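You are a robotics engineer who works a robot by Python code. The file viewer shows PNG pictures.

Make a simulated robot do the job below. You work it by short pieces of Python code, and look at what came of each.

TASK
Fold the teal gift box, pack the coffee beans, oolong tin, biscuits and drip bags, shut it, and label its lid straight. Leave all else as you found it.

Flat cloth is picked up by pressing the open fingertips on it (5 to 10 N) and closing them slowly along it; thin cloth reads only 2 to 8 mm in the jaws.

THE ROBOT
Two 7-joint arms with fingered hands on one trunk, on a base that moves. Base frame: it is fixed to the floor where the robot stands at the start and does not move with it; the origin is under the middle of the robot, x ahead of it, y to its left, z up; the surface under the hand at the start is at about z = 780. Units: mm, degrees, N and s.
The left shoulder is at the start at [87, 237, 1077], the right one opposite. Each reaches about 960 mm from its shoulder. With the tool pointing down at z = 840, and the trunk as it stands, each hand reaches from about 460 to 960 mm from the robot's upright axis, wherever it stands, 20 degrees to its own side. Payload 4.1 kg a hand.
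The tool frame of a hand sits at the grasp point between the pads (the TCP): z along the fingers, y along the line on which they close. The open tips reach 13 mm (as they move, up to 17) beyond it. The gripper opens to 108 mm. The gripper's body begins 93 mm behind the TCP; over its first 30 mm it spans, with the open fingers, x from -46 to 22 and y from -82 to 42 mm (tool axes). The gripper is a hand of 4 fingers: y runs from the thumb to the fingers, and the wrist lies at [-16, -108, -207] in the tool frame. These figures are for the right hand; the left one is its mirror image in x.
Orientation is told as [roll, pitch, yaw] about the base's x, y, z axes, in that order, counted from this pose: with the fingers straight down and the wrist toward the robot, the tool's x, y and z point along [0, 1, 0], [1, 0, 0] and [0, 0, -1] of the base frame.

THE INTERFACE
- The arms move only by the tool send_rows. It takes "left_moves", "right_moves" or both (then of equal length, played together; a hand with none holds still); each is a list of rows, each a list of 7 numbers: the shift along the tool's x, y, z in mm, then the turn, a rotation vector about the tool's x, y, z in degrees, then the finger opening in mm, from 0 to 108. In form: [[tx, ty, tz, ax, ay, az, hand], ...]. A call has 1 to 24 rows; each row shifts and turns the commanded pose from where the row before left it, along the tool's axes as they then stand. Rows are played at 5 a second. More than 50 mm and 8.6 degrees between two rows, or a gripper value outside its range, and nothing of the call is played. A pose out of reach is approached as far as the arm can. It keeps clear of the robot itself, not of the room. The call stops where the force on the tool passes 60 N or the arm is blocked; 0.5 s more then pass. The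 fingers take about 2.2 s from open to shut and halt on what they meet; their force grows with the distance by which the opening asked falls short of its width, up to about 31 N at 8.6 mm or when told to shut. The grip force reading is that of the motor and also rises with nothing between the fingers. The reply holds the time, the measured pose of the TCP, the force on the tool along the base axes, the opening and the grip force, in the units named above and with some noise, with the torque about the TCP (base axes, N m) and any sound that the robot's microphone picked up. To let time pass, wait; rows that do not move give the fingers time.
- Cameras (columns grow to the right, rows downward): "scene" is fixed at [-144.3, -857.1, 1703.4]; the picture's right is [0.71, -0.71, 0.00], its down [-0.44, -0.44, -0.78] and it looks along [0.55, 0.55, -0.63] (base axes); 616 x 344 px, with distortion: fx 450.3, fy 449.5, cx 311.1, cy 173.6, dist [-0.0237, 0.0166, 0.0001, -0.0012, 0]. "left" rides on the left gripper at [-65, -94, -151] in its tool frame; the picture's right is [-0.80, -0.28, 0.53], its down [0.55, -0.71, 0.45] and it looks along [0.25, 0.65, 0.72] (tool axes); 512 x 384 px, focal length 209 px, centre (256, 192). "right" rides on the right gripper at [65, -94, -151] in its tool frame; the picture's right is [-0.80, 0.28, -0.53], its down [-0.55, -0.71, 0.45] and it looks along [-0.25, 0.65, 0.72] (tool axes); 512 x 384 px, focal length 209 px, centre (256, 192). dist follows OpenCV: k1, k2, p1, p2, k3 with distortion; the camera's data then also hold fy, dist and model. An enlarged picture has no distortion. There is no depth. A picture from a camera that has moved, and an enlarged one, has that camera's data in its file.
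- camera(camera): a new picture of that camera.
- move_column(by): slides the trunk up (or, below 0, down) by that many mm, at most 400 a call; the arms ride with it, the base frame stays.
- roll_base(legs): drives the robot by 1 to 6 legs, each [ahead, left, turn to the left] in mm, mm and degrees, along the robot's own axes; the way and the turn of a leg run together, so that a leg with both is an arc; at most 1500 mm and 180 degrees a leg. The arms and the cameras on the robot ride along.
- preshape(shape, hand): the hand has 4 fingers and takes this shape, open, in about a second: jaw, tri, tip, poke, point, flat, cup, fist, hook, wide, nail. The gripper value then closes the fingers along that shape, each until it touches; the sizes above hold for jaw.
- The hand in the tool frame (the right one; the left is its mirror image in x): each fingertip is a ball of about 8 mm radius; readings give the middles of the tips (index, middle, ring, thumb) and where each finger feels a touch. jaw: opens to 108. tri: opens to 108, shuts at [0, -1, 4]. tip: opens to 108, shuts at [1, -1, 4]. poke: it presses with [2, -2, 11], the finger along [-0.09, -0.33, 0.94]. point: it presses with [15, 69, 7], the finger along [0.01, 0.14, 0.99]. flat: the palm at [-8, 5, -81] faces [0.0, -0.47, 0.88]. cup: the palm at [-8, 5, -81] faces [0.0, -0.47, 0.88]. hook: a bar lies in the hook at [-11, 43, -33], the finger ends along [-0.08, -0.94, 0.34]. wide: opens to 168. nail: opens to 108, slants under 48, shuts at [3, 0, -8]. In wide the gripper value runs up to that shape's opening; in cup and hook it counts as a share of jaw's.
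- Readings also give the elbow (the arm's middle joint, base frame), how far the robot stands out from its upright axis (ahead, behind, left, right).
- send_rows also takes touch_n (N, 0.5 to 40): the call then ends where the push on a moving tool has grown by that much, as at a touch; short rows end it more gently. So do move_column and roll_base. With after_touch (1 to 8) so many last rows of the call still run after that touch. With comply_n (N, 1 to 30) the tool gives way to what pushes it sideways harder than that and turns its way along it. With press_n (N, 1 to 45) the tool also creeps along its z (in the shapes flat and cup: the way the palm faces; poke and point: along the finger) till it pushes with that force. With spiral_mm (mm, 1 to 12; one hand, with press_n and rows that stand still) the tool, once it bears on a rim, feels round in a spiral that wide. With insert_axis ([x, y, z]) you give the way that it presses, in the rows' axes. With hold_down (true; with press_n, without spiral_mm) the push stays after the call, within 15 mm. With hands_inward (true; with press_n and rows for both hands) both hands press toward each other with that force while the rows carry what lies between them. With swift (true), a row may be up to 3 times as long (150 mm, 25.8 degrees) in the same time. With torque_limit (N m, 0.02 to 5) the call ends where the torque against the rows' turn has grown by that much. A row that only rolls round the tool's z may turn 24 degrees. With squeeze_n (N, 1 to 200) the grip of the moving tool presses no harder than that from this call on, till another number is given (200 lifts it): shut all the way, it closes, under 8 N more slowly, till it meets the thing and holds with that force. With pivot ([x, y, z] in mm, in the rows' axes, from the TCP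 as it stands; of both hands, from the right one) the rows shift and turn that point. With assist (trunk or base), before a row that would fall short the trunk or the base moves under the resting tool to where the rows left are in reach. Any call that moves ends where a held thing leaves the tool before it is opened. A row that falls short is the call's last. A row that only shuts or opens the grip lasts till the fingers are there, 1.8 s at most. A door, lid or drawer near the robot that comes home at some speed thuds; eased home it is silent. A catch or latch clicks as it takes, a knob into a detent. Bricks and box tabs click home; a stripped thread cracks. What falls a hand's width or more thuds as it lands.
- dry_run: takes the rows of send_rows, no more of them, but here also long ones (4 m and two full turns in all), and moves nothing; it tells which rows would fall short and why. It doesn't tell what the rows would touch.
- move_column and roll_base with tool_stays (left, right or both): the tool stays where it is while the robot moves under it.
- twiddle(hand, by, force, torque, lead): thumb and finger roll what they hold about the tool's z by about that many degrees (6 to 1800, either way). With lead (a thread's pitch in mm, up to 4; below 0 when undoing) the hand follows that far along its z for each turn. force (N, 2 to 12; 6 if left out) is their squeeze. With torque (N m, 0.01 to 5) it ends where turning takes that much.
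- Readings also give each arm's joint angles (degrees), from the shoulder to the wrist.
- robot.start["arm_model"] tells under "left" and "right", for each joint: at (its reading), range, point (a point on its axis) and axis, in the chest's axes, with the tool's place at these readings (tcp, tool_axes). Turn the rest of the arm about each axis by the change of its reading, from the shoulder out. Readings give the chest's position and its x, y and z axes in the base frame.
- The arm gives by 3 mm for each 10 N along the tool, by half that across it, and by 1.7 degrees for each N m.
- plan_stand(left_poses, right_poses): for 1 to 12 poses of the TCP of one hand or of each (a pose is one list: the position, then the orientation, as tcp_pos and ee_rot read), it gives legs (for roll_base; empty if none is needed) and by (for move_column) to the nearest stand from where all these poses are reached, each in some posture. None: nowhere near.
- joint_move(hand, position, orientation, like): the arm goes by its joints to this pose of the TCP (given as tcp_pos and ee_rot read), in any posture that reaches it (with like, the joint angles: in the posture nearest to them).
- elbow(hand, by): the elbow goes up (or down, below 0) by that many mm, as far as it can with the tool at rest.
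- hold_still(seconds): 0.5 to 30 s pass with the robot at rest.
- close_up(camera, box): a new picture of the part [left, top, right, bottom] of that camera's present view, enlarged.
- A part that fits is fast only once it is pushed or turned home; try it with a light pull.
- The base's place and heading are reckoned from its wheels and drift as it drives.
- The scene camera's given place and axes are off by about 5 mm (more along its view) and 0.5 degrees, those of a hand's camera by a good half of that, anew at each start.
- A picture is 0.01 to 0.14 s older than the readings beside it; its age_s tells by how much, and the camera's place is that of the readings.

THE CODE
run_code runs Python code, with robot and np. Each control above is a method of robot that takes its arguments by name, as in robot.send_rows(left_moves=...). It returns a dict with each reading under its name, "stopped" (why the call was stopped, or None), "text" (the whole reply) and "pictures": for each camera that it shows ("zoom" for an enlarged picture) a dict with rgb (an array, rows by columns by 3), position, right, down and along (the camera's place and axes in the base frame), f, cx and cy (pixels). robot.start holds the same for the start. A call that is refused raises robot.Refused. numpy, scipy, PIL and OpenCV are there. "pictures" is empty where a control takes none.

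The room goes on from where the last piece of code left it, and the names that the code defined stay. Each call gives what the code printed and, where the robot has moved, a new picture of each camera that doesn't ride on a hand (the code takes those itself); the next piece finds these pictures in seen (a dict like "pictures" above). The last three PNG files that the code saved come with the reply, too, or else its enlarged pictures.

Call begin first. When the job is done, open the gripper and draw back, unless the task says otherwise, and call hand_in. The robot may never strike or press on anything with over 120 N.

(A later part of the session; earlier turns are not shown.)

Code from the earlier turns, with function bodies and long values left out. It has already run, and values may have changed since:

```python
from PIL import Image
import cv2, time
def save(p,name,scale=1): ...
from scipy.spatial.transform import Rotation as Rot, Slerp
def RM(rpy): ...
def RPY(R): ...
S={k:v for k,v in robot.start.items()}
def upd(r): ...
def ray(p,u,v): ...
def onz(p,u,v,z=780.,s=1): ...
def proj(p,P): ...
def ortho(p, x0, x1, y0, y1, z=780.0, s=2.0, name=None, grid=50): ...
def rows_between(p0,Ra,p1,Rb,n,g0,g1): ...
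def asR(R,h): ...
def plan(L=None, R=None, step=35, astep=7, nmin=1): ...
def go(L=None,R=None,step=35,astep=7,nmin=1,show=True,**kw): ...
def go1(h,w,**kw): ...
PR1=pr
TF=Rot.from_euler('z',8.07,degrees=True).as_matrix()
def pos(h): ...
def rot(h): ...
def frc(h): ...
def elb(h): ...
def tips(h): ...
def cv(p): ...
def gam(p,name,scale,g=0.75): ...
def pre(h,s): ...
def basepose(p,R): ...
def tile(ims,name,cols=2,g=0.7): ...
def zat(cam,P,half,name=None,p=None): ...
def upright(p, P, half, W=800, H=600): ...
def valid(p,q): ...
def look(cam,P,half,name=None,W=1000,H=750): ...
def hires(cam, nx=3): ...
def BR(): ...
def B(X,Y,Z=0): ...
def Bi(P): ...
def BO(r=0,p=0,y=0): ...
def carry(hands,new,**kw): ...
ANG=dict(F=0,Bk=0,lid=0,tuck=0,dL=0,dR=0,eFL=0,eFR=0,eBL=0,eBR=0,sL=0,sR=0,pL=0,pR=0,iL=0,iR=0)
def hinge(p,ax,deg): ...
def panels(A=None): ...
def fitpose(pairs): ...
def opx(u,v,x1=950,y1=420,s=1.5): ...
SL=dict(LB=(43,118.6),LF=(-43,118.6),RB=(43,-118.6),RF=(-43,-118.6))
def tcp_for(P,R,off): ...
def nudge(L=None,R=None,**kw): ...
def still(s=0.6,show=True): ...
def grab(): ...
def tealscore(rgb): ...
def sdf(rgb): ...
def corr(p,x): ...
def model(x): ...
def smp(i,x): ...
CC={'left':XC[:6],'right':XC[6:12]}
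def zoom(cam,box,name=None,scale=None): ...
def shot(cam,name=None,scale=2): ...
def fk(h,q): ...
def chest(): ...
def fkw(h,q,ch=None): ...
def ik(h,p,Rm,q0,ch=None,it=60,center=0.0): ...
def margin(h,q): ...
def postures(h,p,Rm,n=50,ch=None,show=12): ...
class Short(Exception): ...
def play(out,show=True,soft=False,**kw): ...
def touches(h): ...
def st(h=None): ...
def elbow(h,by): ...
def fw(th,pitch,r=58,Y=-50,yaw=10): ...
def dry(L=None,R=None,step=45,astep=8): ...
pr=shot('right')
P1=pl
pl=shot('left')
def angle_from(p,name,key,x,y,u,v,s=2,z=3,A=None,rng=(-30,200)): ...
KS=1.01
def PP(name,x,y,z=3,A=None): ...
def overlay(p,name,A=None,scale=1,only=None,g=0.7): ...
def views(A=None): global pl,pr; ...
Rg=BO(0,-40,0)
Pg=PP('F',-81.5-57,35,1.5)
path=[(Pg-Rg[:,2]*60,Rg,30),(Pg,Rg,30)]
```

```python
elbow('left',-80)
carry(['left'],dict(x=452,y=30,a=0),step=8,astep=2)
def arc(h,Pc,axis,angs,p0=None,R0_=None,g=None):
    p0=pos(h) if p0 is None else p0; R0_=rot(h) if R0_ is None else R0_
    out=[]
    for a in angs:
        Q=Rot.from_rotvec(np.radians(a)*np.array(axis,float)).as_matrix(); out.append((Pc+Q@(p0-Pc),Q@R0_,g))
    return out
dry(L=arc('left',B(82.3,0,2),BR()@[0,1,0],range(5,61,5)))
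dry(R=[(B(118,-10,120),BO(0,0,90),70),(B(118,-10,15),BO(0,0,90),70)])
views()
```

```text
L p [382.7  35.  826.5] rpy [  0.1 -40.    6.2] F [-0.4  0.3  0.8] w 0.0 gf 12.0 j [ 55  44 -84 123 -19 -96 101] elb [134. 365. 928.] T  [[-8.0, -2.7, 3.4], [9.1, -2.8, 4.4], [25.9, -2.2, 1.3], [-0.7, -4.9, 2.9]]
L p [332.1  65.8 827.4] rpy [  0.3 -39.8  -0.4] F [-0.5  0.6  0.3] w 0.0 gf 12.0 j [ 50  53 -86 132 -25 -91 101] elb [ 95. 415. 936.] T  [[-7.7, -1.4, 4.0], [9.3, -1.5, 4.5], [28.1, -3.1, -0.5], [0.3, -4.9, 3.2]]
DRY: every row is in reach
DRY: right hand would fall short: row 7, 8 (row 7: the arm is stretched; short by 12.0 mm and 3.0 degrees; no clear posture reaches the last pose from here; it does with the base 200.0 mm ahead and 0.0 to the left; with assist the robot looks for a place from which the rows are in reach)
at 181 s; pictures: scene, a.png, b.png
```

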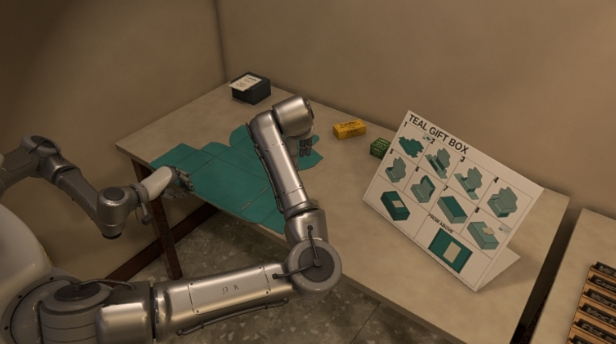

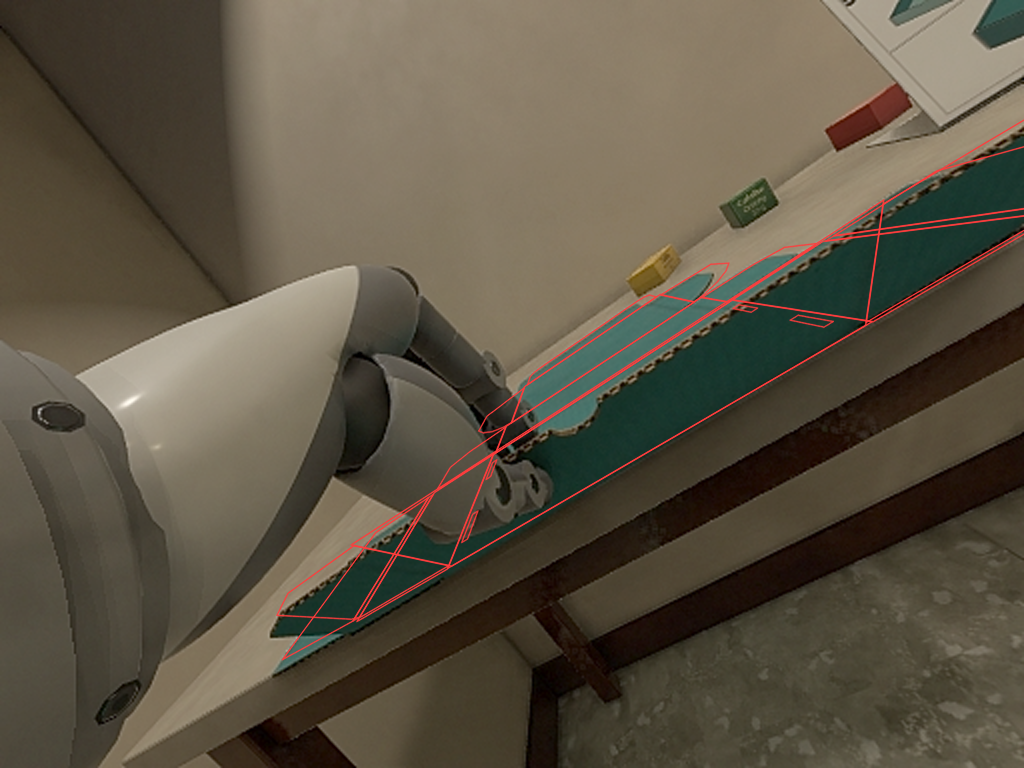

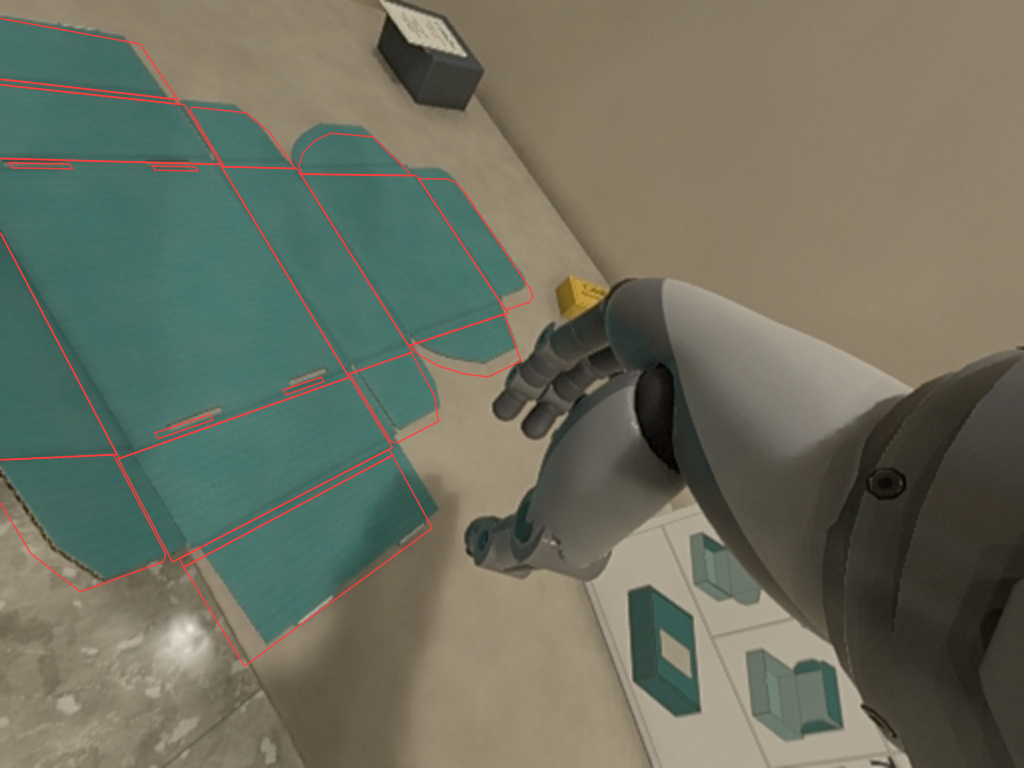

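```python
SL=dict(LB=(43.4,119.8),LF=(-43.4,119.8),RB=(43.4,-119.8),RF=(-43.4,-119.8))
def fitpx(p,items,s=2,z=783.5): fitpose([(SL[k] if isinstance(k,str) else np.array(k)*KS,onz(p,u,v,z,s)) for k,u,v in items])
fitpx(pr,[('RF',194,419),('RB',307,378),('LF',42,166),('LB',174,163)])
def roll(legs,**kw):
    r=upd(robot.roll_base(legs=legs,**kw)); x,y,hd=r['robot x, y, heading']; print('robot',(TF.T@[x,y,0]).round(0)[:2],round(hd-8.07,1),r['stands out'],r['stopped'])
roll([[20,0,13]],tool_stays='left'); st()
dry(L=arc('left',B(82.3,0,2),BR()@[0,1,0],range(5,61,5)))
dry(R=[(B(118,-10,120),BO(0,0,90),70),(B(118,-10,15),BO(0,0,90),70)])
```

```text
{'x': np.float64(455.2861391639881), 'y': np.float64(33.01193774382123), 'a': np.float64(1.5115862781658322)} res [[-0.2, -0.5], [1.1, -0.9], [0.1, 2.8], [-1.0, -1.4]]
robot [-229.  -66.] 12.8 [803.0, 289.0, 474.0, 521.0] None
L p [333.4  61.  826.8] rpy [  0.2 -40.2  -0.8] F [-0.7 -1.  -0.2] w 0.0 gf 11.9 j [ 56  39 -89 126 -23 -87  97] elb [ 68. 412. 919.] T  [[-9.3, -1.0, 4.8], [9.3, -2.0, 5.1], [28.2, -3.6, 0.7], [-0.2, -4.6, 3.0]]
R p [518.  -65.9 980.4] rpy [-0.4  0.1 42.6] F [0.2 0.6 0.7] w 49.8 gf 0.0 j [ 68  48 -40 100  67 -82  28] elb [ 272. -404. 1038.] T -
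DRY: every row is in reach
DRY: every row is in reach
at 184 s; pictures: scene
```

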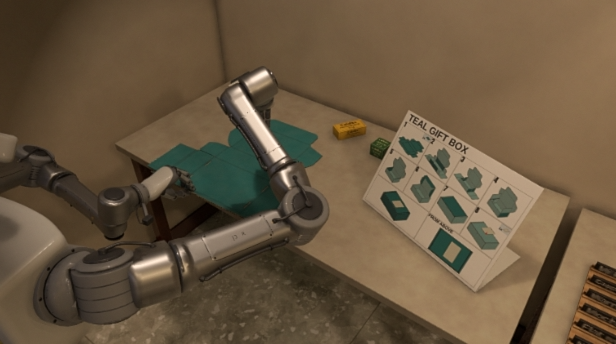

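```python
go(R=(B(118,-10,120),BO(0,0,90),70))
views()
```

```text
R p [573.2  27.  900.2] rpy [ 0.1 -0.2 91.5] F [ 0.6  0.3 -0.5] w 68.9 gf 0.0 j [ 79  27 -41  51  91 -81 -45] elb [ 294. -252. 1050.] T -
at 186 s; pictures: scene, a.png, b.png
```

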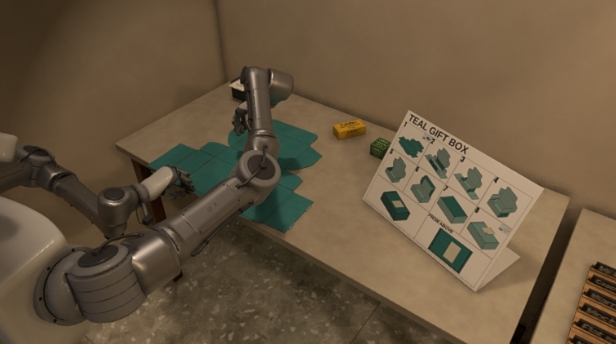

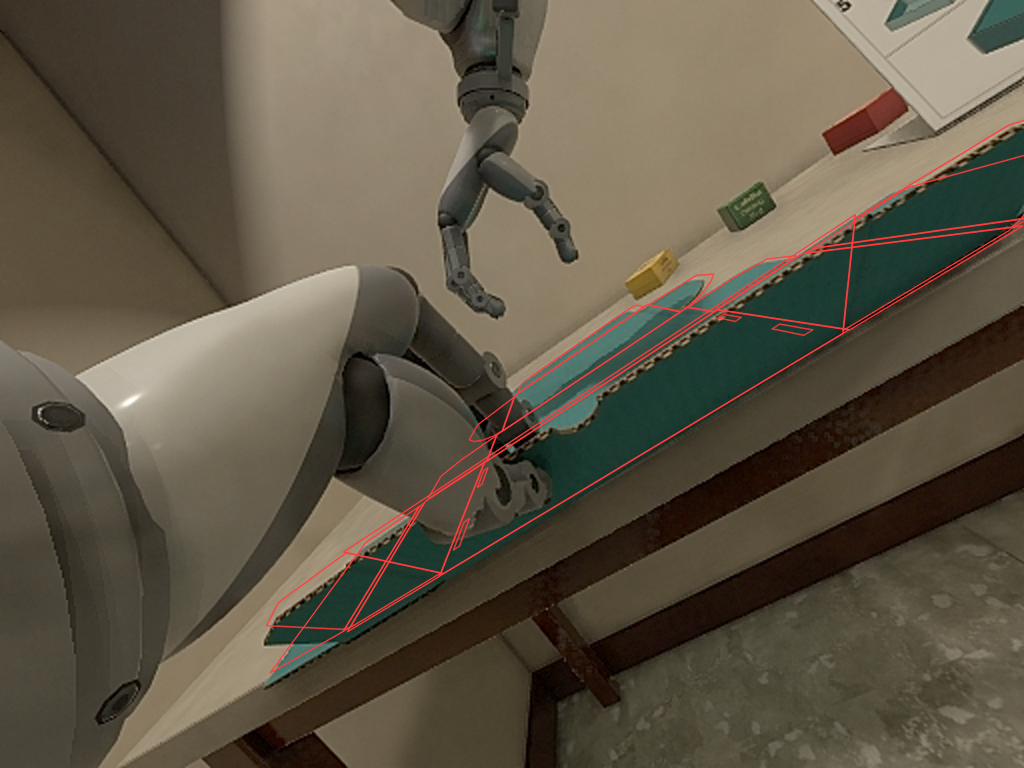

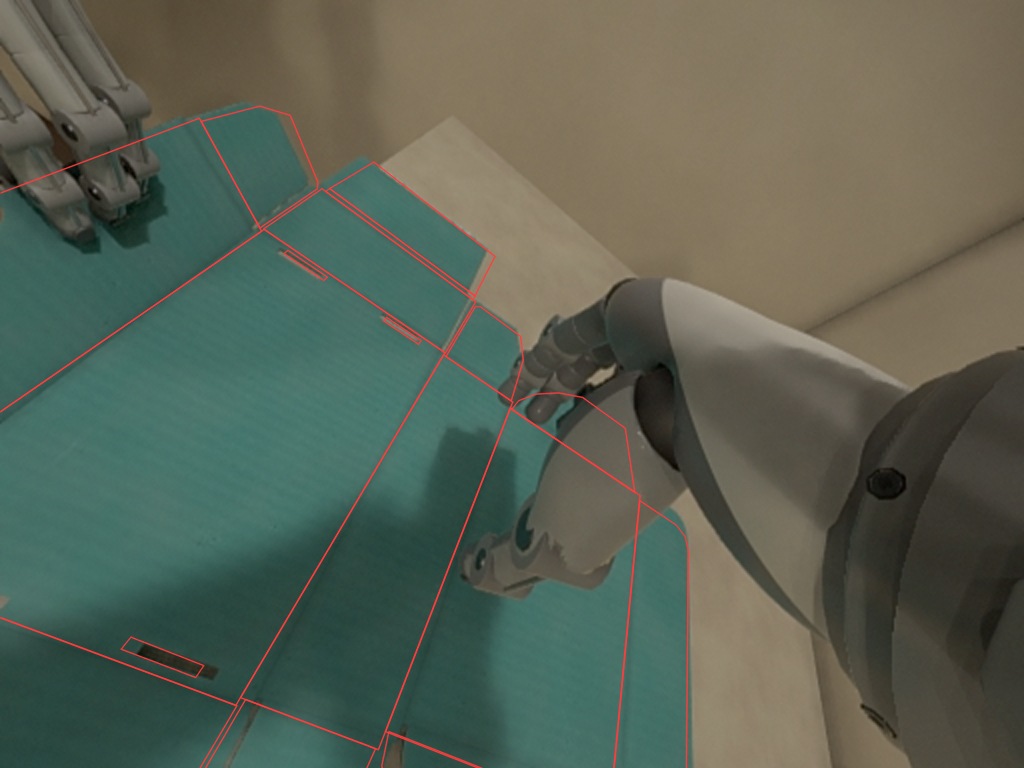

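```python
fitpx(pr,[('RB',176,663),('LF',302,263),('LB',397,326)])
def armpts(h): return fkw(h,S[h+'_joint angles'])[2]
go(R=(B(116,-10,28),BO(0,1.5,90)@np.eye(3) if False else BO(0,1.5,90),70))
elbow('right',70)
print(Bi(armpts('right')).round())
go(R=(B(116,-10,5),None,None),step=3,touch_n=4); nudge(R=[0,0,-6]); still()
print(Bi(armpts('right')).round())
```

```text
{'x': np.float64(456.20300845138684), 'y': np.float64(32.31024889666078), 'a': np.float64(3.6919399863504685)} res [[-0.7, 1.3], [-0.9, -1.8], [1.6, 0.5]]
R p [573.3  30.8 808.1] rpy [-0.2  1.6 93.6] F [ 0.7 -0.1 -0.7] w 68.9 gf 0.0 j [ 74  23 -42  46  88 -77 -52] elb [ 287. -230. 1012.] T -
R p [574.2  29.7 809.5] rpy [-0.2  1.6 93.6] F [-0.4 -0.   1.5] w 68.9 gf 0.1 j [ 86  27 -79  42 124 -63 -58] elb [ 294. -233. 1083.] T -
[[-594. -208.  295.]
 [-562. -271.  314.]
 [-447. -275.  312.]
 [-178. -254.  303.]
 [ -77. -210.  295.]
 [ 128. -112.  243.]
 [ 129.  -80.  198.]]
R p [572.5  31.1 798. ] rpy [-0.1  1.5 93.5] F [ 0.8 -0.8  1.1] w 69.6 gf 0.0 j [ 85  27 -78  42 123 -63 -59] elb [ 295. -232. 1073.] T  [[12.6, 44.9, 13.2], [-12.9, 41.9, 13.4], -, -]
  STOPPED: stopped in row 7 (right hand): the force on the tool changed by as muc
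R p [571.3  30.6 796.6] rpy [-0.2  0.8 93.5] F [ 1.2 -0.8 11.1] w 68.9 gf 0.1 j [ 84  27 -78  42 123 -63 -59] elb [ 295. -230. 1074.] T  [[12.6, 44.7, 12.7], [-11.3, 41.8, 13.0], -, -]
L p [332.9  63.4 827.5] rpy [  0.3 -40.1  -0.6] F [ 0.8 -0.1  1. ] w 0.0 gf 12.0 j [ 56  39 -89 126 -23 -87  97] elb [ 68. 411. 918.] T  [[-9.5, -1.0, 4.6], [9.4, -1.3, 4.0], [26.9, -3.0, -1.0], [1.0, -4.2, 2.1]]
R p [571.3  30.7 796.6] rpy [-0.3  0.7 93.4] F [ 0.6 -0.8 10.5] w 68.8 gf 0.1 j [ 84  27 -78  42 123 -63 -59] elb [ 294. -233. 1072.] T  [[12.7, 44.8, 11.9], [-10.9, 41.7, 13.0], -, -]
[[-595. -209.  290.]
 [-563. -272.  309.]
 [-448. -277.  304.]
 [-179. -256.  290.]
 [ -78. -212.  282.]
 [ 127. -114.  228.]
 [ 127.  -82.  183.]]
at 192 s; pictures: scene
```

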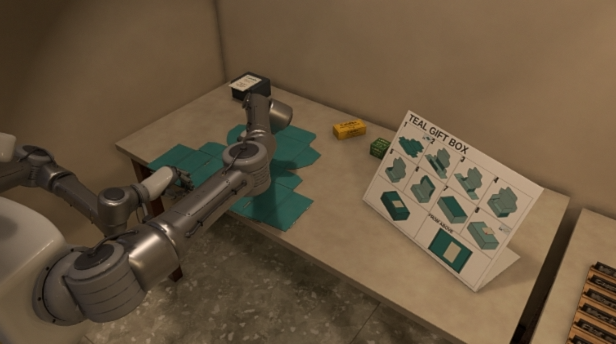

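```python
nudge(R=[0,0,-2],show=False)
pL0,RL0=pos('left'),rot('left'); Hb=B(82.3,0,2); axY=BR()@[0,1,0]
for a0,a1 in ((0,15),(15,30),(30,42),(42,52)):
    go(L=arc('left',Hb,axY,np.linspace(a0,a1,6)[1:],pL0,RL0),step=15,show=False); still(0.6,False)
    print(a1,frc('left').round(1),frc('right').round(1),S['left_grip_force'])
    if np.linalg.norm(frc('left'))>8: break
st()
pl=shot('left','a.png'); pr=shot('right','b.png')
```

```text
15 [ 1.1  1.4 -2.5] [-2.9 -2.7 15.7] 11.4
30 [ 1.3  0.6 -3.1] [-2.3 -2.3 16.3] 11.4
42 [ 1.3 -1.6 -3.2] [-3.4 -1.8 16.3] 11.9
52 [ 0.4  1.4 -2.8] [-1.2 -2.2 15.8] 12.2
L p [449.3  70.5 969.5] rpy [-2.9 11.9  0.3] F [ 0.4  1.4 -2.8] w 0.7 gf 12.2 j [ 86  34 -61  94  71 -88  64] elb [ 158.  345. 1104.] T  [[-9.1, -0.8, 3.6], [9.8, -1.4, 3.4], [27.0, -3.2, 0.0], [-0.7, -4.1, 1.8]]
R p [573.3  30.7 796.9] rpy [-0.5  0.4 93.7] F [-1.2 -2.2 15.8] w 69.2 gf 0.2 j [ 84  27 -77  42 123 -63 -60] elb [ 292. -236. 1069.] T  [[13.5, 45.2, 11.7], [-8.4, 42.5, 12.9], -, -]
at 202 s; pictures: scene, a.png, b.png
```

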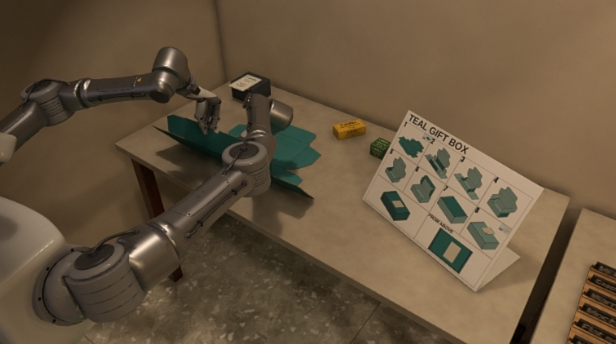

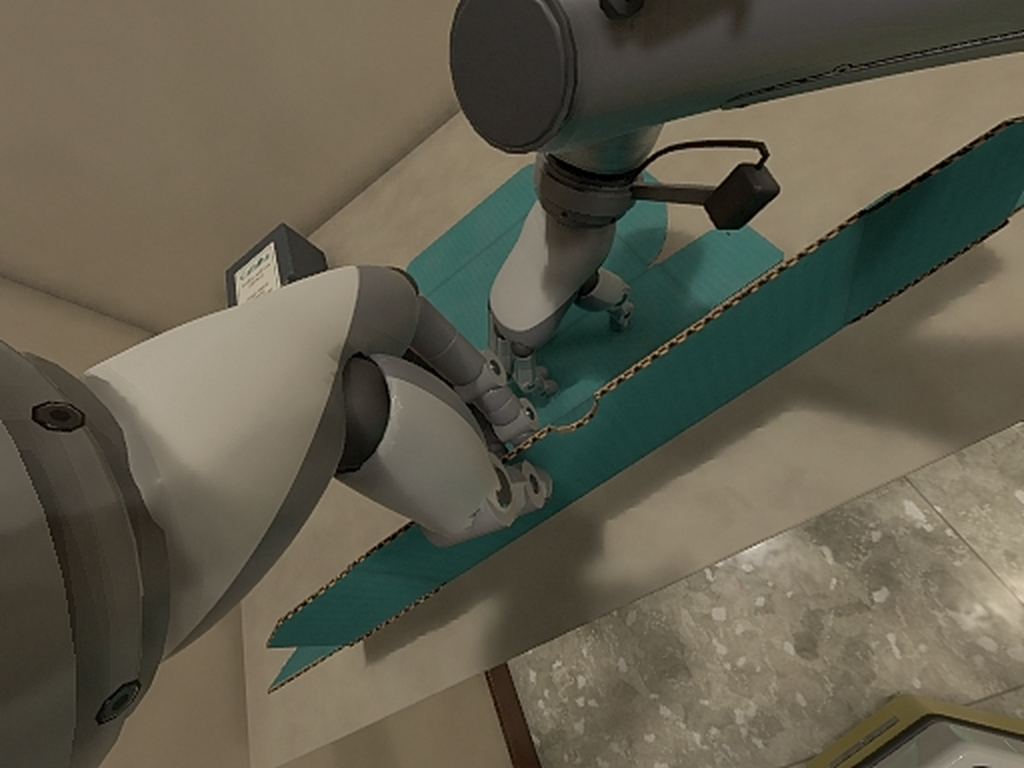

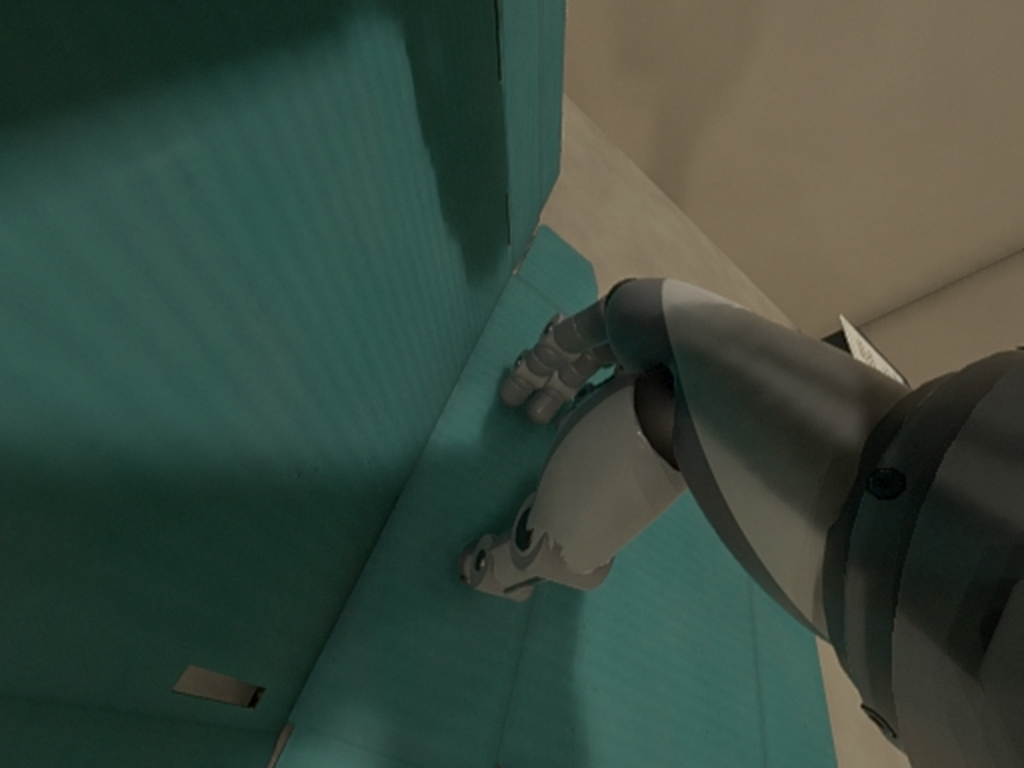

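```python
go(L=arc('left',Hb,axY,[55,58,61],pL0,RL0),step=15,show=False); still(0.6,False); print(frc('left').round(1))
go(L=arc('left',Hb,axY,[56,51,46,41,36],pL0,RL0),step=15,show=False); still(0.6,False); print(frc('left').round(1))
nudge(R=[0,0,60]); nudge(R=[0,-40,110]); go(R=([500,-260,1000],[0,0,50]))
go(L=arc('left',Hb,axY,np.linspace(36,0,10)[1:],pL0,RL0),step=15); still()
ANG['Bk']=35
views()
```

```text
[-0.6  2.5 -3.5]
[ 0.4  0.  -1. ]
R p [572.3  31.8 848.1] rpy [-0.1  1.6 93.5] F [ 1.1 -0.3 -0.1] w 69.9 gf 0.1 j [ 88  30 -76  46 122 -66 -54] elb [ 296. -247. 1099.] T -
R p [572.   -9.9 958.6] rpy [-0.2  1.6 93.5] F [0.4 0.1 0.1] w 69.9 gf 0.1 j [ 96  38 -77  49 127 -73 -52] elb [ 290. -277. 1163.] T -
R p [ 500.7 -259.4  999.4] rpy [ 0.1 -0.1 50.4] F [-0.8 -0.1 -0.3] w 69.9 gf 0.0 j [102  84 -94 103 111 -48  -1] elb [ 151. -543. 1227.] T -
L p [332.9  61.2 828. ] rpy [  0.1 -40.1  -0.5] F [-1.3 -0.8  1.9] w 0.0 gf 12.4 j [ 58  39 -90 127 -22 -87  98] elb [ 74. 413. 925.] T  [[-7.9, -0.8, 3.8], [9.8, -2.3, 4.2], [26.5, -3.2, -0.2], [0.2, -4.3, 2.8]]
L p [333.   61.4 828. ] rpy [  0.1 -40.1  -0.5] F [-0.3  0.1  1.3] w 0.0 gf 12.4 j [ 58  39 -90 127 -22 -87  98] elb [ 74. 413. 925.] T  [[-8.9, -1.9, 4.0], [10.0, -2.3, 3.9], [26.8, -2.6, 0.8], [-0.4, -3.8, 3.1]]
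R p [ 500.1 -259.3  999.6] rpy [ 0.1 -0.1 50.4] F [0.7 0.4 0.6] w 69.9 gf 0.0 j [102  84 -94 103 111 -48  -1] elb [ 151. -543. 1227.] T -
at 216 s; pictures: scene, a.png, b.png
```

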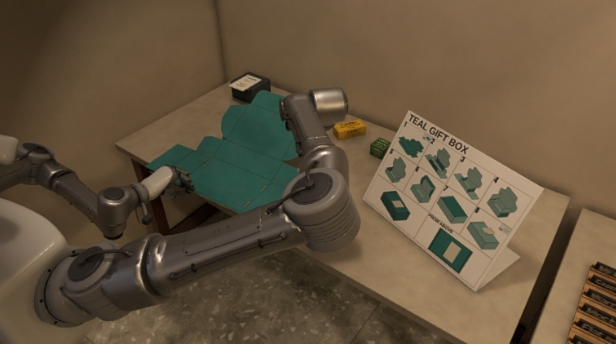

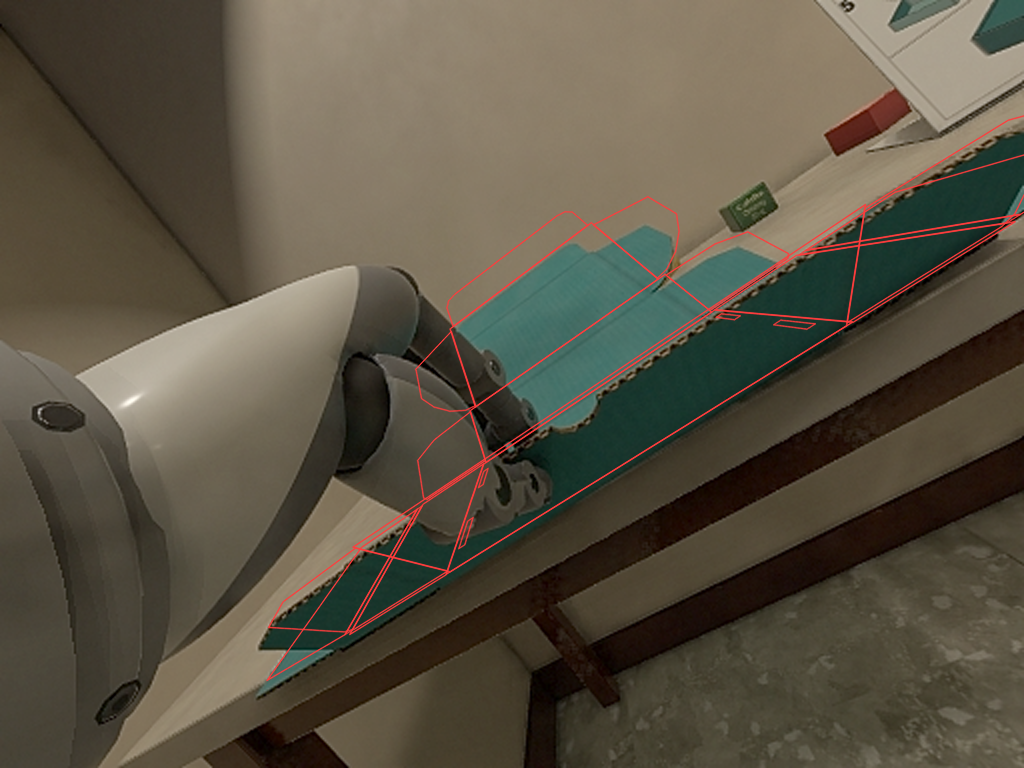

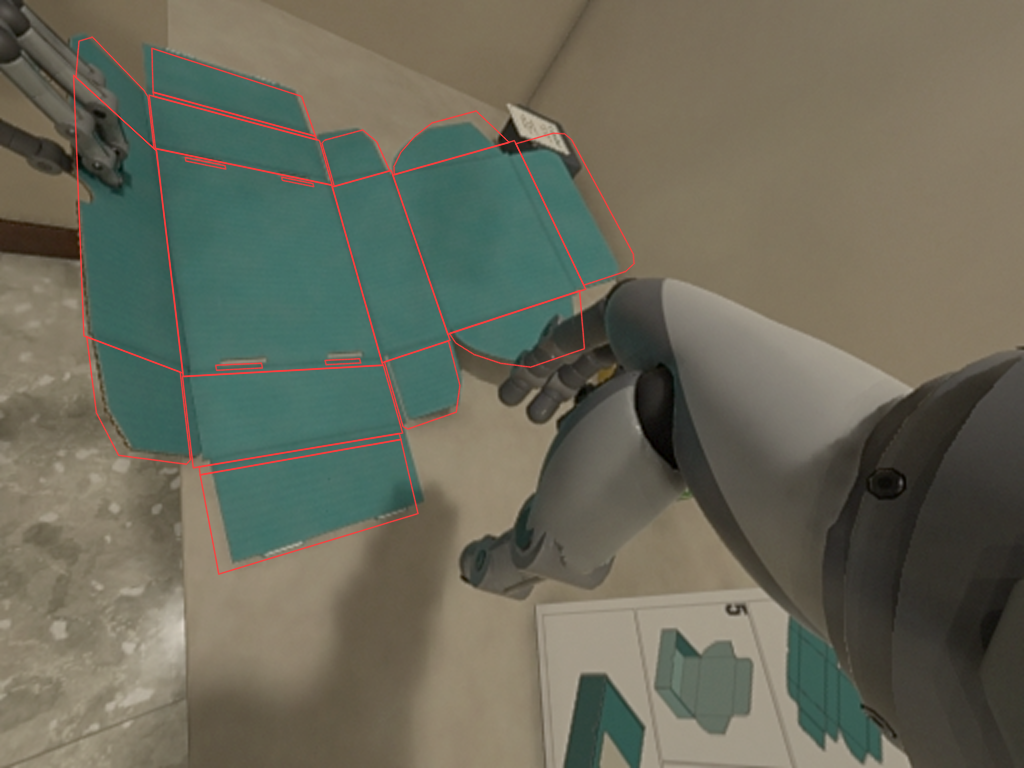

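```python
fitpx(pr,[('RF',241,361),('RB',344,354),('LF',204,159),('LB',296,177)])
print(angle_from(pr,'Bk','Bk',155.2,-122,452,330),angle_from(pl,'lid','Bk',314,-114,590,254))
ANG['Bk']=29; ANG['lid']=-2
def chain(pts,n=3):
    out=[]
    for a,b in zip(pts[:-1],pts[1:]):
        for k in np.linspace(0,1,n,endpoint=False): out.append(np.array(a,float)*(1-k)+np.array(b,float)*k)
    return out+[np.array(pts[-1],float)]
def handS(h,shape,w):
    G={}
    if shape in('jaw','tip'):
        for nm,x,dy,dz in (('idx',9,0,0),('mid',-10,7,0),('ring',-28,3,-4)):
            if shape=='tip' and nm!='idx': G[nm]=chain([(x,-5,-53,8),(x,3,-26,8),(x,33,-26,9),(x,33,-86,11)]); continue
            xx=x if shape=='jaw' else 2
            G[nm]=chain([(xx,w/2+8,4+dz,8),(xx,19+.44*w+dy*.3,-10+dz,8),(x,33+.22*w+dy,-37,9),(x,33,-86,11)])
        G['thb']=chain([(1-.07*w,-w/2-9,3,8),(0,-21-.48*w,-16,10),(2,-33-.33*w,-53,12),(3,-25-.2*w,-89,18),(0,-38,-120,21)])
    elif shape=='flat':
        for nm,x0,tp in (('idx',9,(13,103,-27)),('mid',-10,(-12,115,-21)),('ring',-28,(-35,106,-26))): G[nm]=chain([(*tp,8),(x0,33,-86,11)],7)
        G['thb']=chain([(14,54,-30,8),(14,32,-42,10),(12,0,-65,12),(6,-20,-95,18),(0,-38,-120,21)])
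    elif shape in('poke','point'):
        for nm,x in (('mid',-10),('ring',-28)): G[nm]=chain([(x,-5,-53,8),(x,3,-26,8),(x,33,-26,9),(x,33,-86,11)])
        if shape=='poke':
            G['idx']=chain([(2,1,3,8),(3,10,-10,8),(6,20,-36,9),(9,33,-86,11)]); G['thb']=chain([(6,-2,-43,8),(5,-24,-28,10),(3,-50,-55,12),(3,-32,-92,18),(0,-38,-120,21)])
        else:
            G['idx']=chain([(15,68,0,8),(14,66,-17,8),(12,57,-43,9),(9,33,-86,11)]); G['thb']=chain([(11,34,-28,8),(10,12,-35,10),(8,-12,-62,12),(4,-20,-95,18),(0,-38,-120,21)])
    G['palm']=sum([chain([(x,26,-90,14),(x*.7-4,-15,-118,20),(-16,-50,-138,26)]) for x in (8,-12,-32)],[])
    G['wrist']=chain([(-16,-66,-151,33),(-16,-90,-183,42),(-16,-108,-207,48)])
    G['cam']=chain([(15,-72,-152,9),(50,-88,-152,9)])+[np.array((67,-100,-158,19.))]
    m=np.array([-1 if h=='left' else 1,1,1,1.])
    return {k:np.array(v)*m for k,v in G.items()}
def pdist(T,poly,P):
    q=(np.linalg.inv(T)@np.c_[P/KS,np.ones(len(P))].T).T[:,:3]; c=np.array(poly,np.float32)
    d2=np.array([max(0,-cv2.pointPolygonTest(c,(float(x),float(y)),True)) for x,y,_ in q])
    return np.hypot(d2,np.maximum(0,np.abs(q[:,2]-1.5)-1.5))*KS
def clear(h,p,Rm,shape='jaw',w=0,A=None,lim=12,pr_=True):
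    Rm=asR(Rm,h); out=[]; PN=panels(A)
    for g,sp in handS(h,shape,w).items():
        W=np.array(p)+sp[:,:3]@Rm.T; P=Bi(W)
        m=W[:,0]+sp[:,3]>376
        if m.any():
            d=(P[m,2]-sp[m,3]).min()
            if d<lim: out.append((g,'table',round(d)))
        for k,(T,poly) in PN.items():
            if k.startswith('slot'): continue
            d=(pdist(T,poly,P)-sp[:,3]).min()
            if d<lim: out.append((g,k,round(d)))
    if pr_: print('  clr',h[0],' '.join(f'{a}/{b}:{c}' for a,b,c in out))
    return out
IX=np.array([13,103,-27.])
def bw(th,r,yaw,pitch,Y=-100):
    a=np.radians(th); P=B(82.3+r*np.cos(a)+11*np.sin(a),Y,3+r*np.sin(a)-11*np.cos(a)); R=BO(0,pitch,yaw)
    return (tcp_for(P,R,IX),R,108)
cand=[(27,215,62,-28,-200),(20,205,62,-28,-115),(28,200,62,-28,-105),(50,170,70,-25,-100),(70,140,78,-22,-100),(90,115,85,-20,-100),(122,105,85,-20,-100)]
for c in cand:
    w=bw(*c); print(c,w[0].round(), 'wrist',(w[0]+w[1]@[-16,-108,-207]).round()); clear('right',w[0],w[1],'flat',A=dict(Bk=max(29,c[0]-4)))
for c in ((-15,-90,-15,-45),(-25,-90,-20,-30)):
  for th in (100,120):
    clear('left',B(c[0],c[1],15),BO(0,c[2],c[3]),'jaw',0,A=dict(Bk=th,lid=8),lim=25)
# card edge
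print('card',onz(pr,538,604,780,2))
o1,d1=ray(corr(cv(PR1),CC['right']),398/2,403/2); sc=shot('scene'); o2,d2=ray(sc,409,110)
def tri(rays):
    A=sum(np.eye(3)-np.outer(d,d) for o,d in rays); b=sum((np.eye(3)-np.outer(d,d))@o for o,d in rays); P=np.linalg.solve(A,b)
    return P,[round(float(np.linalg.norm(np.cross(P-o,d))),1) for o,d in rays]
print(tri([(o1,d1),(o2,d2)]))
```

```text
{'x': np.float64(456.5901270757378), 'y': np.float64(38.22541235816179), 'a': np.float64(4.506139356697511)} res [[0.6, 0.7], [-0.2, -1.3], [-0.1, 0.5], [-0.3, 0.1]]
(np.float64(38.5), np.float64(1.9)) (np.float64(25.5), np.float64(3.5))
(27, 215, 62, -28, -200) [ 731. -216.  799.] wrist [ 669. -399.  931.]
  clr r 
(20, 205, 62, -28, -115) [ 724. -131.  771.] wrist [ 662. -314.  903.]
  clr r idx/dR:-4 mid/dR:7 palm/dR:8
(28, 200, 62, -28, -105) [ 709. -123.  795.] wrist [ 647. -306.  927.]
  clr r idx/lid:-6 idx/dR:-9 mid/lid:6 mid/dR:-10 ring/dR:-2 thb/dR:-5
(50, 170, 70, -25, -100) [ 654. -128.  838.] wrist [ 620. -311.  980.]
  clr r idx/lid:-4 idx/dR:1 mid/lid:-2 mid/dR:-9 ring/dR:-10 thb/dR:-5
(70, 140, 78, -22, -100) [ 606. -137.  847.] wrist [ 599. -315.  999.]
  clr r idx/lid:-7 idx/dR:-3 mid/lid:3 mid/dR:-10 ring/dR:-2 thb/dR:-4 palm/dR:5
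(90, 115, 85, -20, -100) [ 570. -142.  837.] wrist [ 584. -314.  995.]
  clr r idx/lid:-8 idx/dR:-8 mid/lid:12 mid/dR:1 thb/dR:-6 palm/dR:0
(122, 105, 85, -20, -100) [ 513. -146.  817.] wrist [ 527. -319.  975.]
  clr r idx/lid:-8 idx/dR:-6 thb/dR:0 palm/dR:4
  clr l idx/table:5 idx/base:2 idx/sR:18 mid/table:5 mid/base:2 ring/table:9 ring/base:6 thb/table:2 thb/base:-1
  clr l idx/table:5 idx/base:2 idx/lid:12 idx/dR:15 idx/sR:18 mid/table:5 mid/base:2 mid/Bk:24 mid/lid:1 mid/dR:17 ring/table:9 ring/base:6 ring/Bk:15 ring/lid:-9 ring/dR:25 thb/table:2 thb/base:-1 palm/lid:-11 palm/dR:17 wrist/lid:10 wrist/tuck:5
  clr l idx/table:6 idx/base:3 idx/sR:18 mid/table:6 mid/base:3 ring/table:10 ring/base:7 thb/table:1 thb/base:-2
  clr l idx/table:6 idx/base:3 idx/lid:22 idx/sR:18 mid/table:6 mid/base:3 mid/lid:15 ring/table:10 ring/base:7 ring/lid:8 thb/table:1 thb/base:-2 palm/lid:8
card [ 653.57 -356.17  780.  ]
(array([ 779.86, -391.6 , 1052.95]), [0.3, 0.3])
at 216 s; pictures: none, as the robot has not moved
```

```python
ANG['Bk']=28; ANG['lid']=-3
CA=np.array([653.6,-356.2,780]); CBt=np.array([779.9,-391.6,1053]); CCr=onz(sc,474,291,780)+(CA-onz(sc,362,198,780)); print(CCr)
def cardd(P):
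    u=(CCr-CA); Lu=np.linalg.norm(u); u=u/Lu; v=CBt-CA; v=v-u*(v@u); Lv=np.linalg.norm(v); v/=Lv
    Q=np.atleast_2d(P)-CA; a=np.clip(Q@u,0,Lu); b=np.clip(Q@v,0,Lv); return np.linalg.norm(Q-a[:,None]*u-b[:,None]*v,axis=1)
def armchk(h,ws,q=None,shape='jaw'):
    q=np.array(S[h+'_joint angles']) if q is None else q; p0,R0_=pos(h),rot(h)
    for w in ws:
        p1=np.array(w[0],float); R1=asR(w[1],h); sl=Slerp([0,1],Rot.from_matrix([R0_,R1]))
        for k in (0.25,0.5,0.75,1): q,e,pts=ik(h,p0+(p1-p0)*k,sl(k).as_matrix(),q,it=25)
        p0,R0_=p1,R1
        arm=np.array(chain([np.r_[pts[i],r] for i,r in ((3,70),(4,52),(5,50),(6,45))],5))
        sp=np.vstack(list(handS(h,shape,40).values())); sp=np.c_[p1+sp[:,:3]@R1.T,sp[:,3]]; al=np.vstack([arm,sp])
        m=arm[:,0]+arm[:,3]>376
        print('   q',q.round().astype(int),'e%.3f'%e,'mg',round(margin(h,q)),'card',round((cardd(al[:,:3])-al[:,3]).min()),'tbl',round((arm[m,2]-arm[m,3]).min()-780) if m.any() else '-','elb',pts[3].round())
    return q
cand=[(15,185,50,-28,-205),(15,185,50,-28,-115),(28,185,52,-28,-105),(50,165,62,-25,-100),(70,140,72,-22,-100),(90,115,80,-20,-100),(122,105,85,-20,-100)]
cand[0]=(20,150,50,-25,-215)
cand[1]=(17,190,50,-25,-115)
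ws=[bw(*c) for c in cand]
for c,w in zip(cand[:3],ws): clear('right',w[0],w[1],'flat')
armchk('right',ws,shape='flat')
dry(R=ws)
```

```text
[ 525.09 -762.34  780.  ]
  clr r 
  clr r idx/dR:-10 mid/dR:-2 ring/dR:11 palm/dR:-2
  clr r idx/lid:-8 idx/dR:-8 mid/lid:1 mid/dR:-8 ring/dR:-9 thb/dR:-11
   q [ 61  54 -60  53 134 -36 -63] e0.000 mg 30 card 45 tbl 47 elb [ 246. -449. 1000.]
   q [ 68  40 -62  41 130 -35 -60] e0.000 mg 34 card 75 tbl 51 elb [ 279. -356.  999.]
   q [ 68  45 -63  50 132 -32 -58] e0.000 mg 32 card 91 tbl 72 elb [ 273. -385. 1009.]
   q [ 70  52 -64  60 133 -40 -57] e0.000 mg 31 card 114 tbl 125 elb [ 266. -421. 1042.]
   q [ 70  56 -63  65 134 -50 -61] e0.000 mg 30 card 128 tbl 145 elb [ 259. -441. 1054.]
   q [ 69  57 -63  68 135 -55 -65] e0.000 mg 29 card 133 tbl 140 elb [ 253. -452. 1052.]
   q [ 65  62 -63  78 137 -53 -67] e0.000 mg 27 card 153 tbl 120 elb [ 235. -482. 1046.]
DRY: every row is in reach
at 216 s; pictures: scene
```

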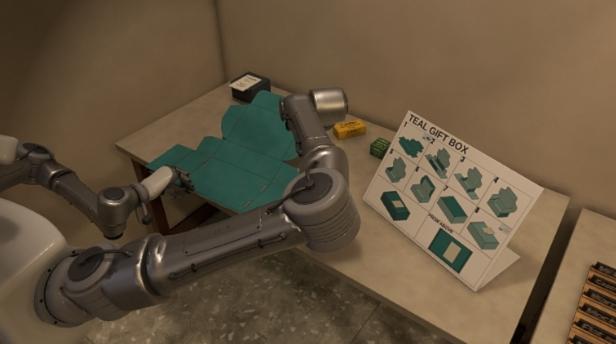

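```python
go(L=(None,None,30)); go(L=(pos('left')-rot('left')[:,2]*50,None,30),step=15)
Rh=BO(0,-18,-30)
path=[(B(-90,0,125),Rh,0),(B(-25,-85,95),Rh,0),(B(-25,-85,30),Rh,0)]
for w in path: clear('left',w[0],w[1],'jaw',0)
go(R=([520,-290,980],[0,-10,52]))
pre('right','flat')
if dry(L=path):
    go(L=path,squeeze_n=12)
    go(L=(B(-25,-85,5),None,None),step=3,touch_n=5); nudge(L=[0,0,-6]); still()
views()
```

```text
L p [333.1  61.4 827.9] rpy [  0.1 -40.   -0.6] F [0.4 0.5 0.8] w 30.0 gf 0.1 j [ 58  39 -90 127 -22 -87  98] elb [ 74. 413. 925.] T -
L p [302.   61.7 865.8] rpy [ -0.1 -40.1  -0.5] F [ 0.1 -0.2  1.3] w 29.6 gf 0.0 j [ 59  40 -88 135 -20 -94  95] elb [ 77. 415. 935.] T -
  clr l 
  clr l 
  clr l 
R p [ 520.8 -290.9  980.2] rpy [-0.1 -9.8 51.8] F [-0.4  0.5  0.4] w 69.9 gf 0.3 j [ 94  88 -91 101 118 -39 -15] elb [ 136. -563. 1201.] T -
right flat w 103.7 [[12.0, 99.8, -20.3], [-11.9, 108.6, -15.3], [-34.0, 98.3, -19.1], [12.3, 49.5, -25.9]]
DRY: every row is in reach
L p [438.3 -45.2 809.9] rpy [ -0.1 -18.  -25.1] F [-0.5  0.3  1. ] w 0.0 gf 12.0 j [ 74  31 -85 104  20 -51  77] elb [ 145.  348. 1000.] T -
L p [438.4 -47.8 796.2] rpy [ -0.1 -18.  -25.1] F [-0.1  0.1  0.9] w 0.0 gf 11.9 j [ 72  30 -85 103  19 -51  77] elb [145. 344. 990.] T -
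  STOPPED: stopped in row 7 (left hand): the force on the tool changed by as much
L p [437.1 -46.9 796.4] rpy [  0.1 -17.8 -25.2] F [-3.8  2.8 10.5] w 0.0 gf 11.6 j [ 72  30 -85 103  19 -51  76] elb [146. 346. 990.] T  [-, -, -, [-5.1, -3.5, 8.3]]
L p [437.1 -46.9 796.4] rpy [ -0.  -17.8 -25.4] F [-2.2  2.6 10.6] w 0.0 gf 12.6 j [ 72  30 -85 103  19 -51  76] elb [146. 346. 990.] T  [-, -, -, [-5.4, -3.1, 7.7]]
R p [ 520.4 -290.1  980.7] rpy [-0.1 -9.8 51.8] F [-0.4  0.1  0.8] w 103.7 gf 0.1 j [ 94  88 -91 101 117 -38 -15] elb [ 137. -565. 1205.] T -
at 228 s; pictures: scene, a.png, b.png
```

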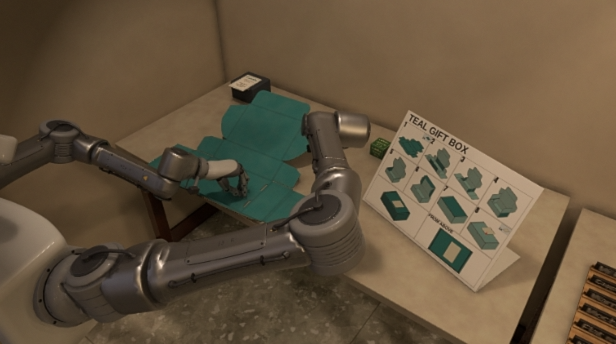

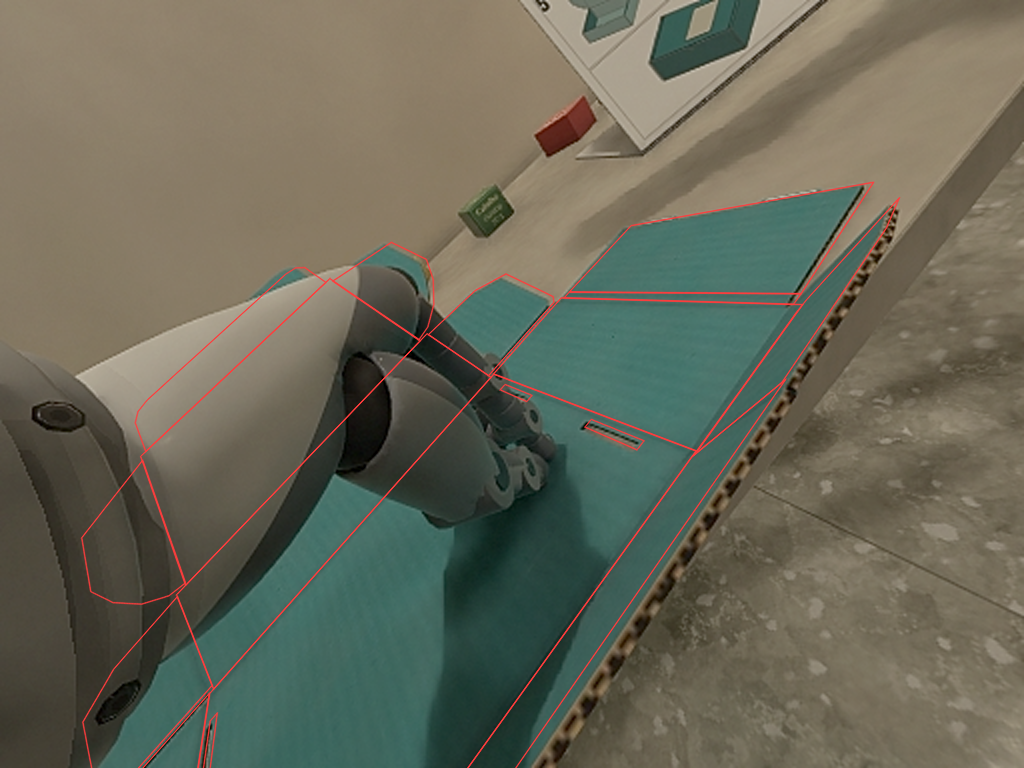

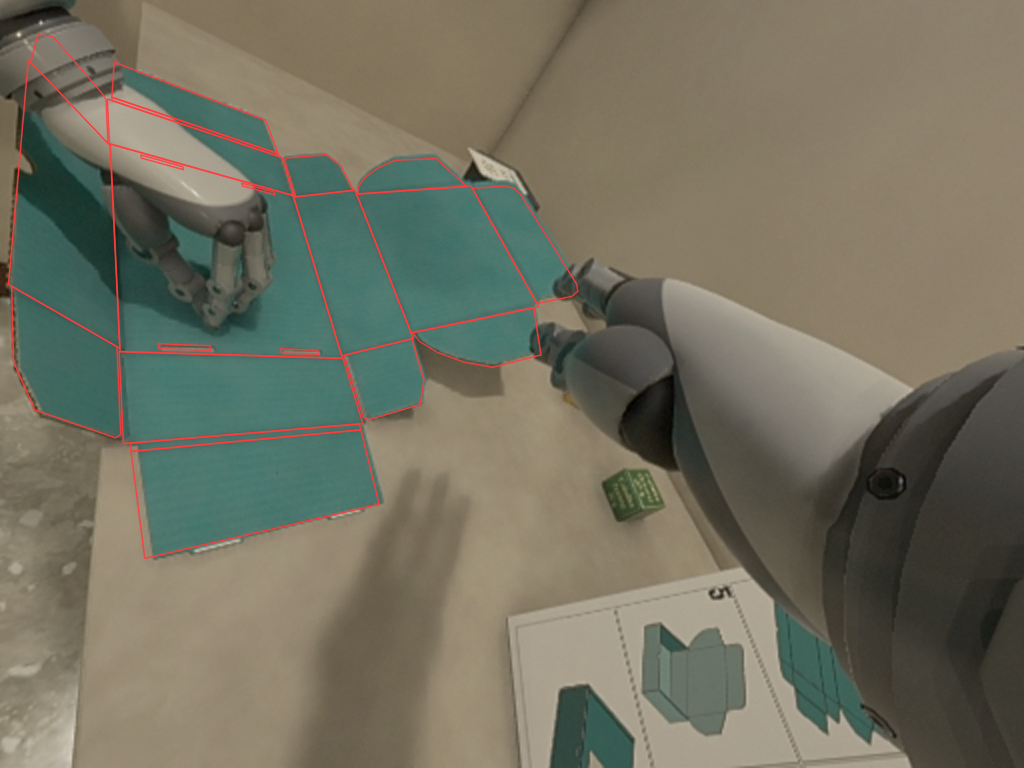

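```python
nudge(L=[0,0,-3],show=False)
ws=[bw(*c) for c in cand]
go(R=(ws[0][0]+[0,0,70],ws[0][1],108)); go(R=ws[0],step=20)
go(R=ws[1],step=10,touch_n=5)
go(R=ws[2],step=8); go(R=bw(40,175,57,-26,-100),step=8); go(R=ws[3],step=8); still()
views(dict(Bk=50,lid=8))
```

```text
R p [ 662.1 -232.7  825.8] rpy [  0.  -24.9  54.2] F [ 0.4 -0.2 -0.1] w 103.7 gf 0.0 j [ 67  60 -66  62 134 -34 -54] elb [ 240. -469. 1048.] T -
R p [ 665.3 -232.2  754.3] rpy [  0.1 -24.9  54.8] F [ 0.3 -0.5  0.3] w 103.7 gf 0.2 j [ 61  54 -60  53 134 -37 -64] elb [ 248. -447.  999.] T -
R p [ 692.7 -130.4  760.9] rpy [  0.2 -25.2  54.6] F [ 0.4 -0.3 -0.1] w 0.0 gf 0.1 j [ 68  42 -64  44 132 -34 -59] elb [ 277. -368. 1003.] T -
R p [ 682.8 -120.6  786.8] rpy [ -0.2 -28.1  56.1] F [ 0.8 -2.4 -1.3] w 0.0 gf 0.0 j [ 68  47 -65  53 133 -30 -57] elb [ 272. -392. 1012.] T -
R p [ 661.  -119.8  818. ] rpy [  0.1 -26.   61.4] F [ 1.1 -2.6 -0.5] w 0.0 gf 0.0 j [ 70  51 -67  58 134 -34 -56] elb [ 267. -410. 1042.] T  [[19.4, 31.7, -90.6], -, -, -]
R p [ 638.2 -125.8  834.9] rpy [  0.1 -24.9  66.4] F [ 0.7  0.1 -1.1] w 0.0 gf 0.1 j [ 70  53 -66  62 134 -39 -57] elb [ 263. -426. 1050.] T  [[19.8, 35.6, -87.8], -, -, -]
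L p [437.9 -46.2 794.4] rpy [  0.  -17.9 -25.4] F [-3.2  3.9 14. ] w 0.0 gf 12.6 j [ 72  30 -85 103  19 -51  76] elb [146. 345. 986.] T  [-, -, -, [-5.0, -1.9, 6.7]]
R p [ 638.1 -126.1  834.8] rpy [  0.1 -24.9  66.4] F [ 2.   0.8 -0.1] w 0.0 gf 0.2 j [ 71  53 -66  62 134 -39 -57] elb [ 263. -426. 1050.] T  [[20.5, 34.9, -87.0], -, -, -]
at 242 s; pictures: scene, a.png, b.png
```

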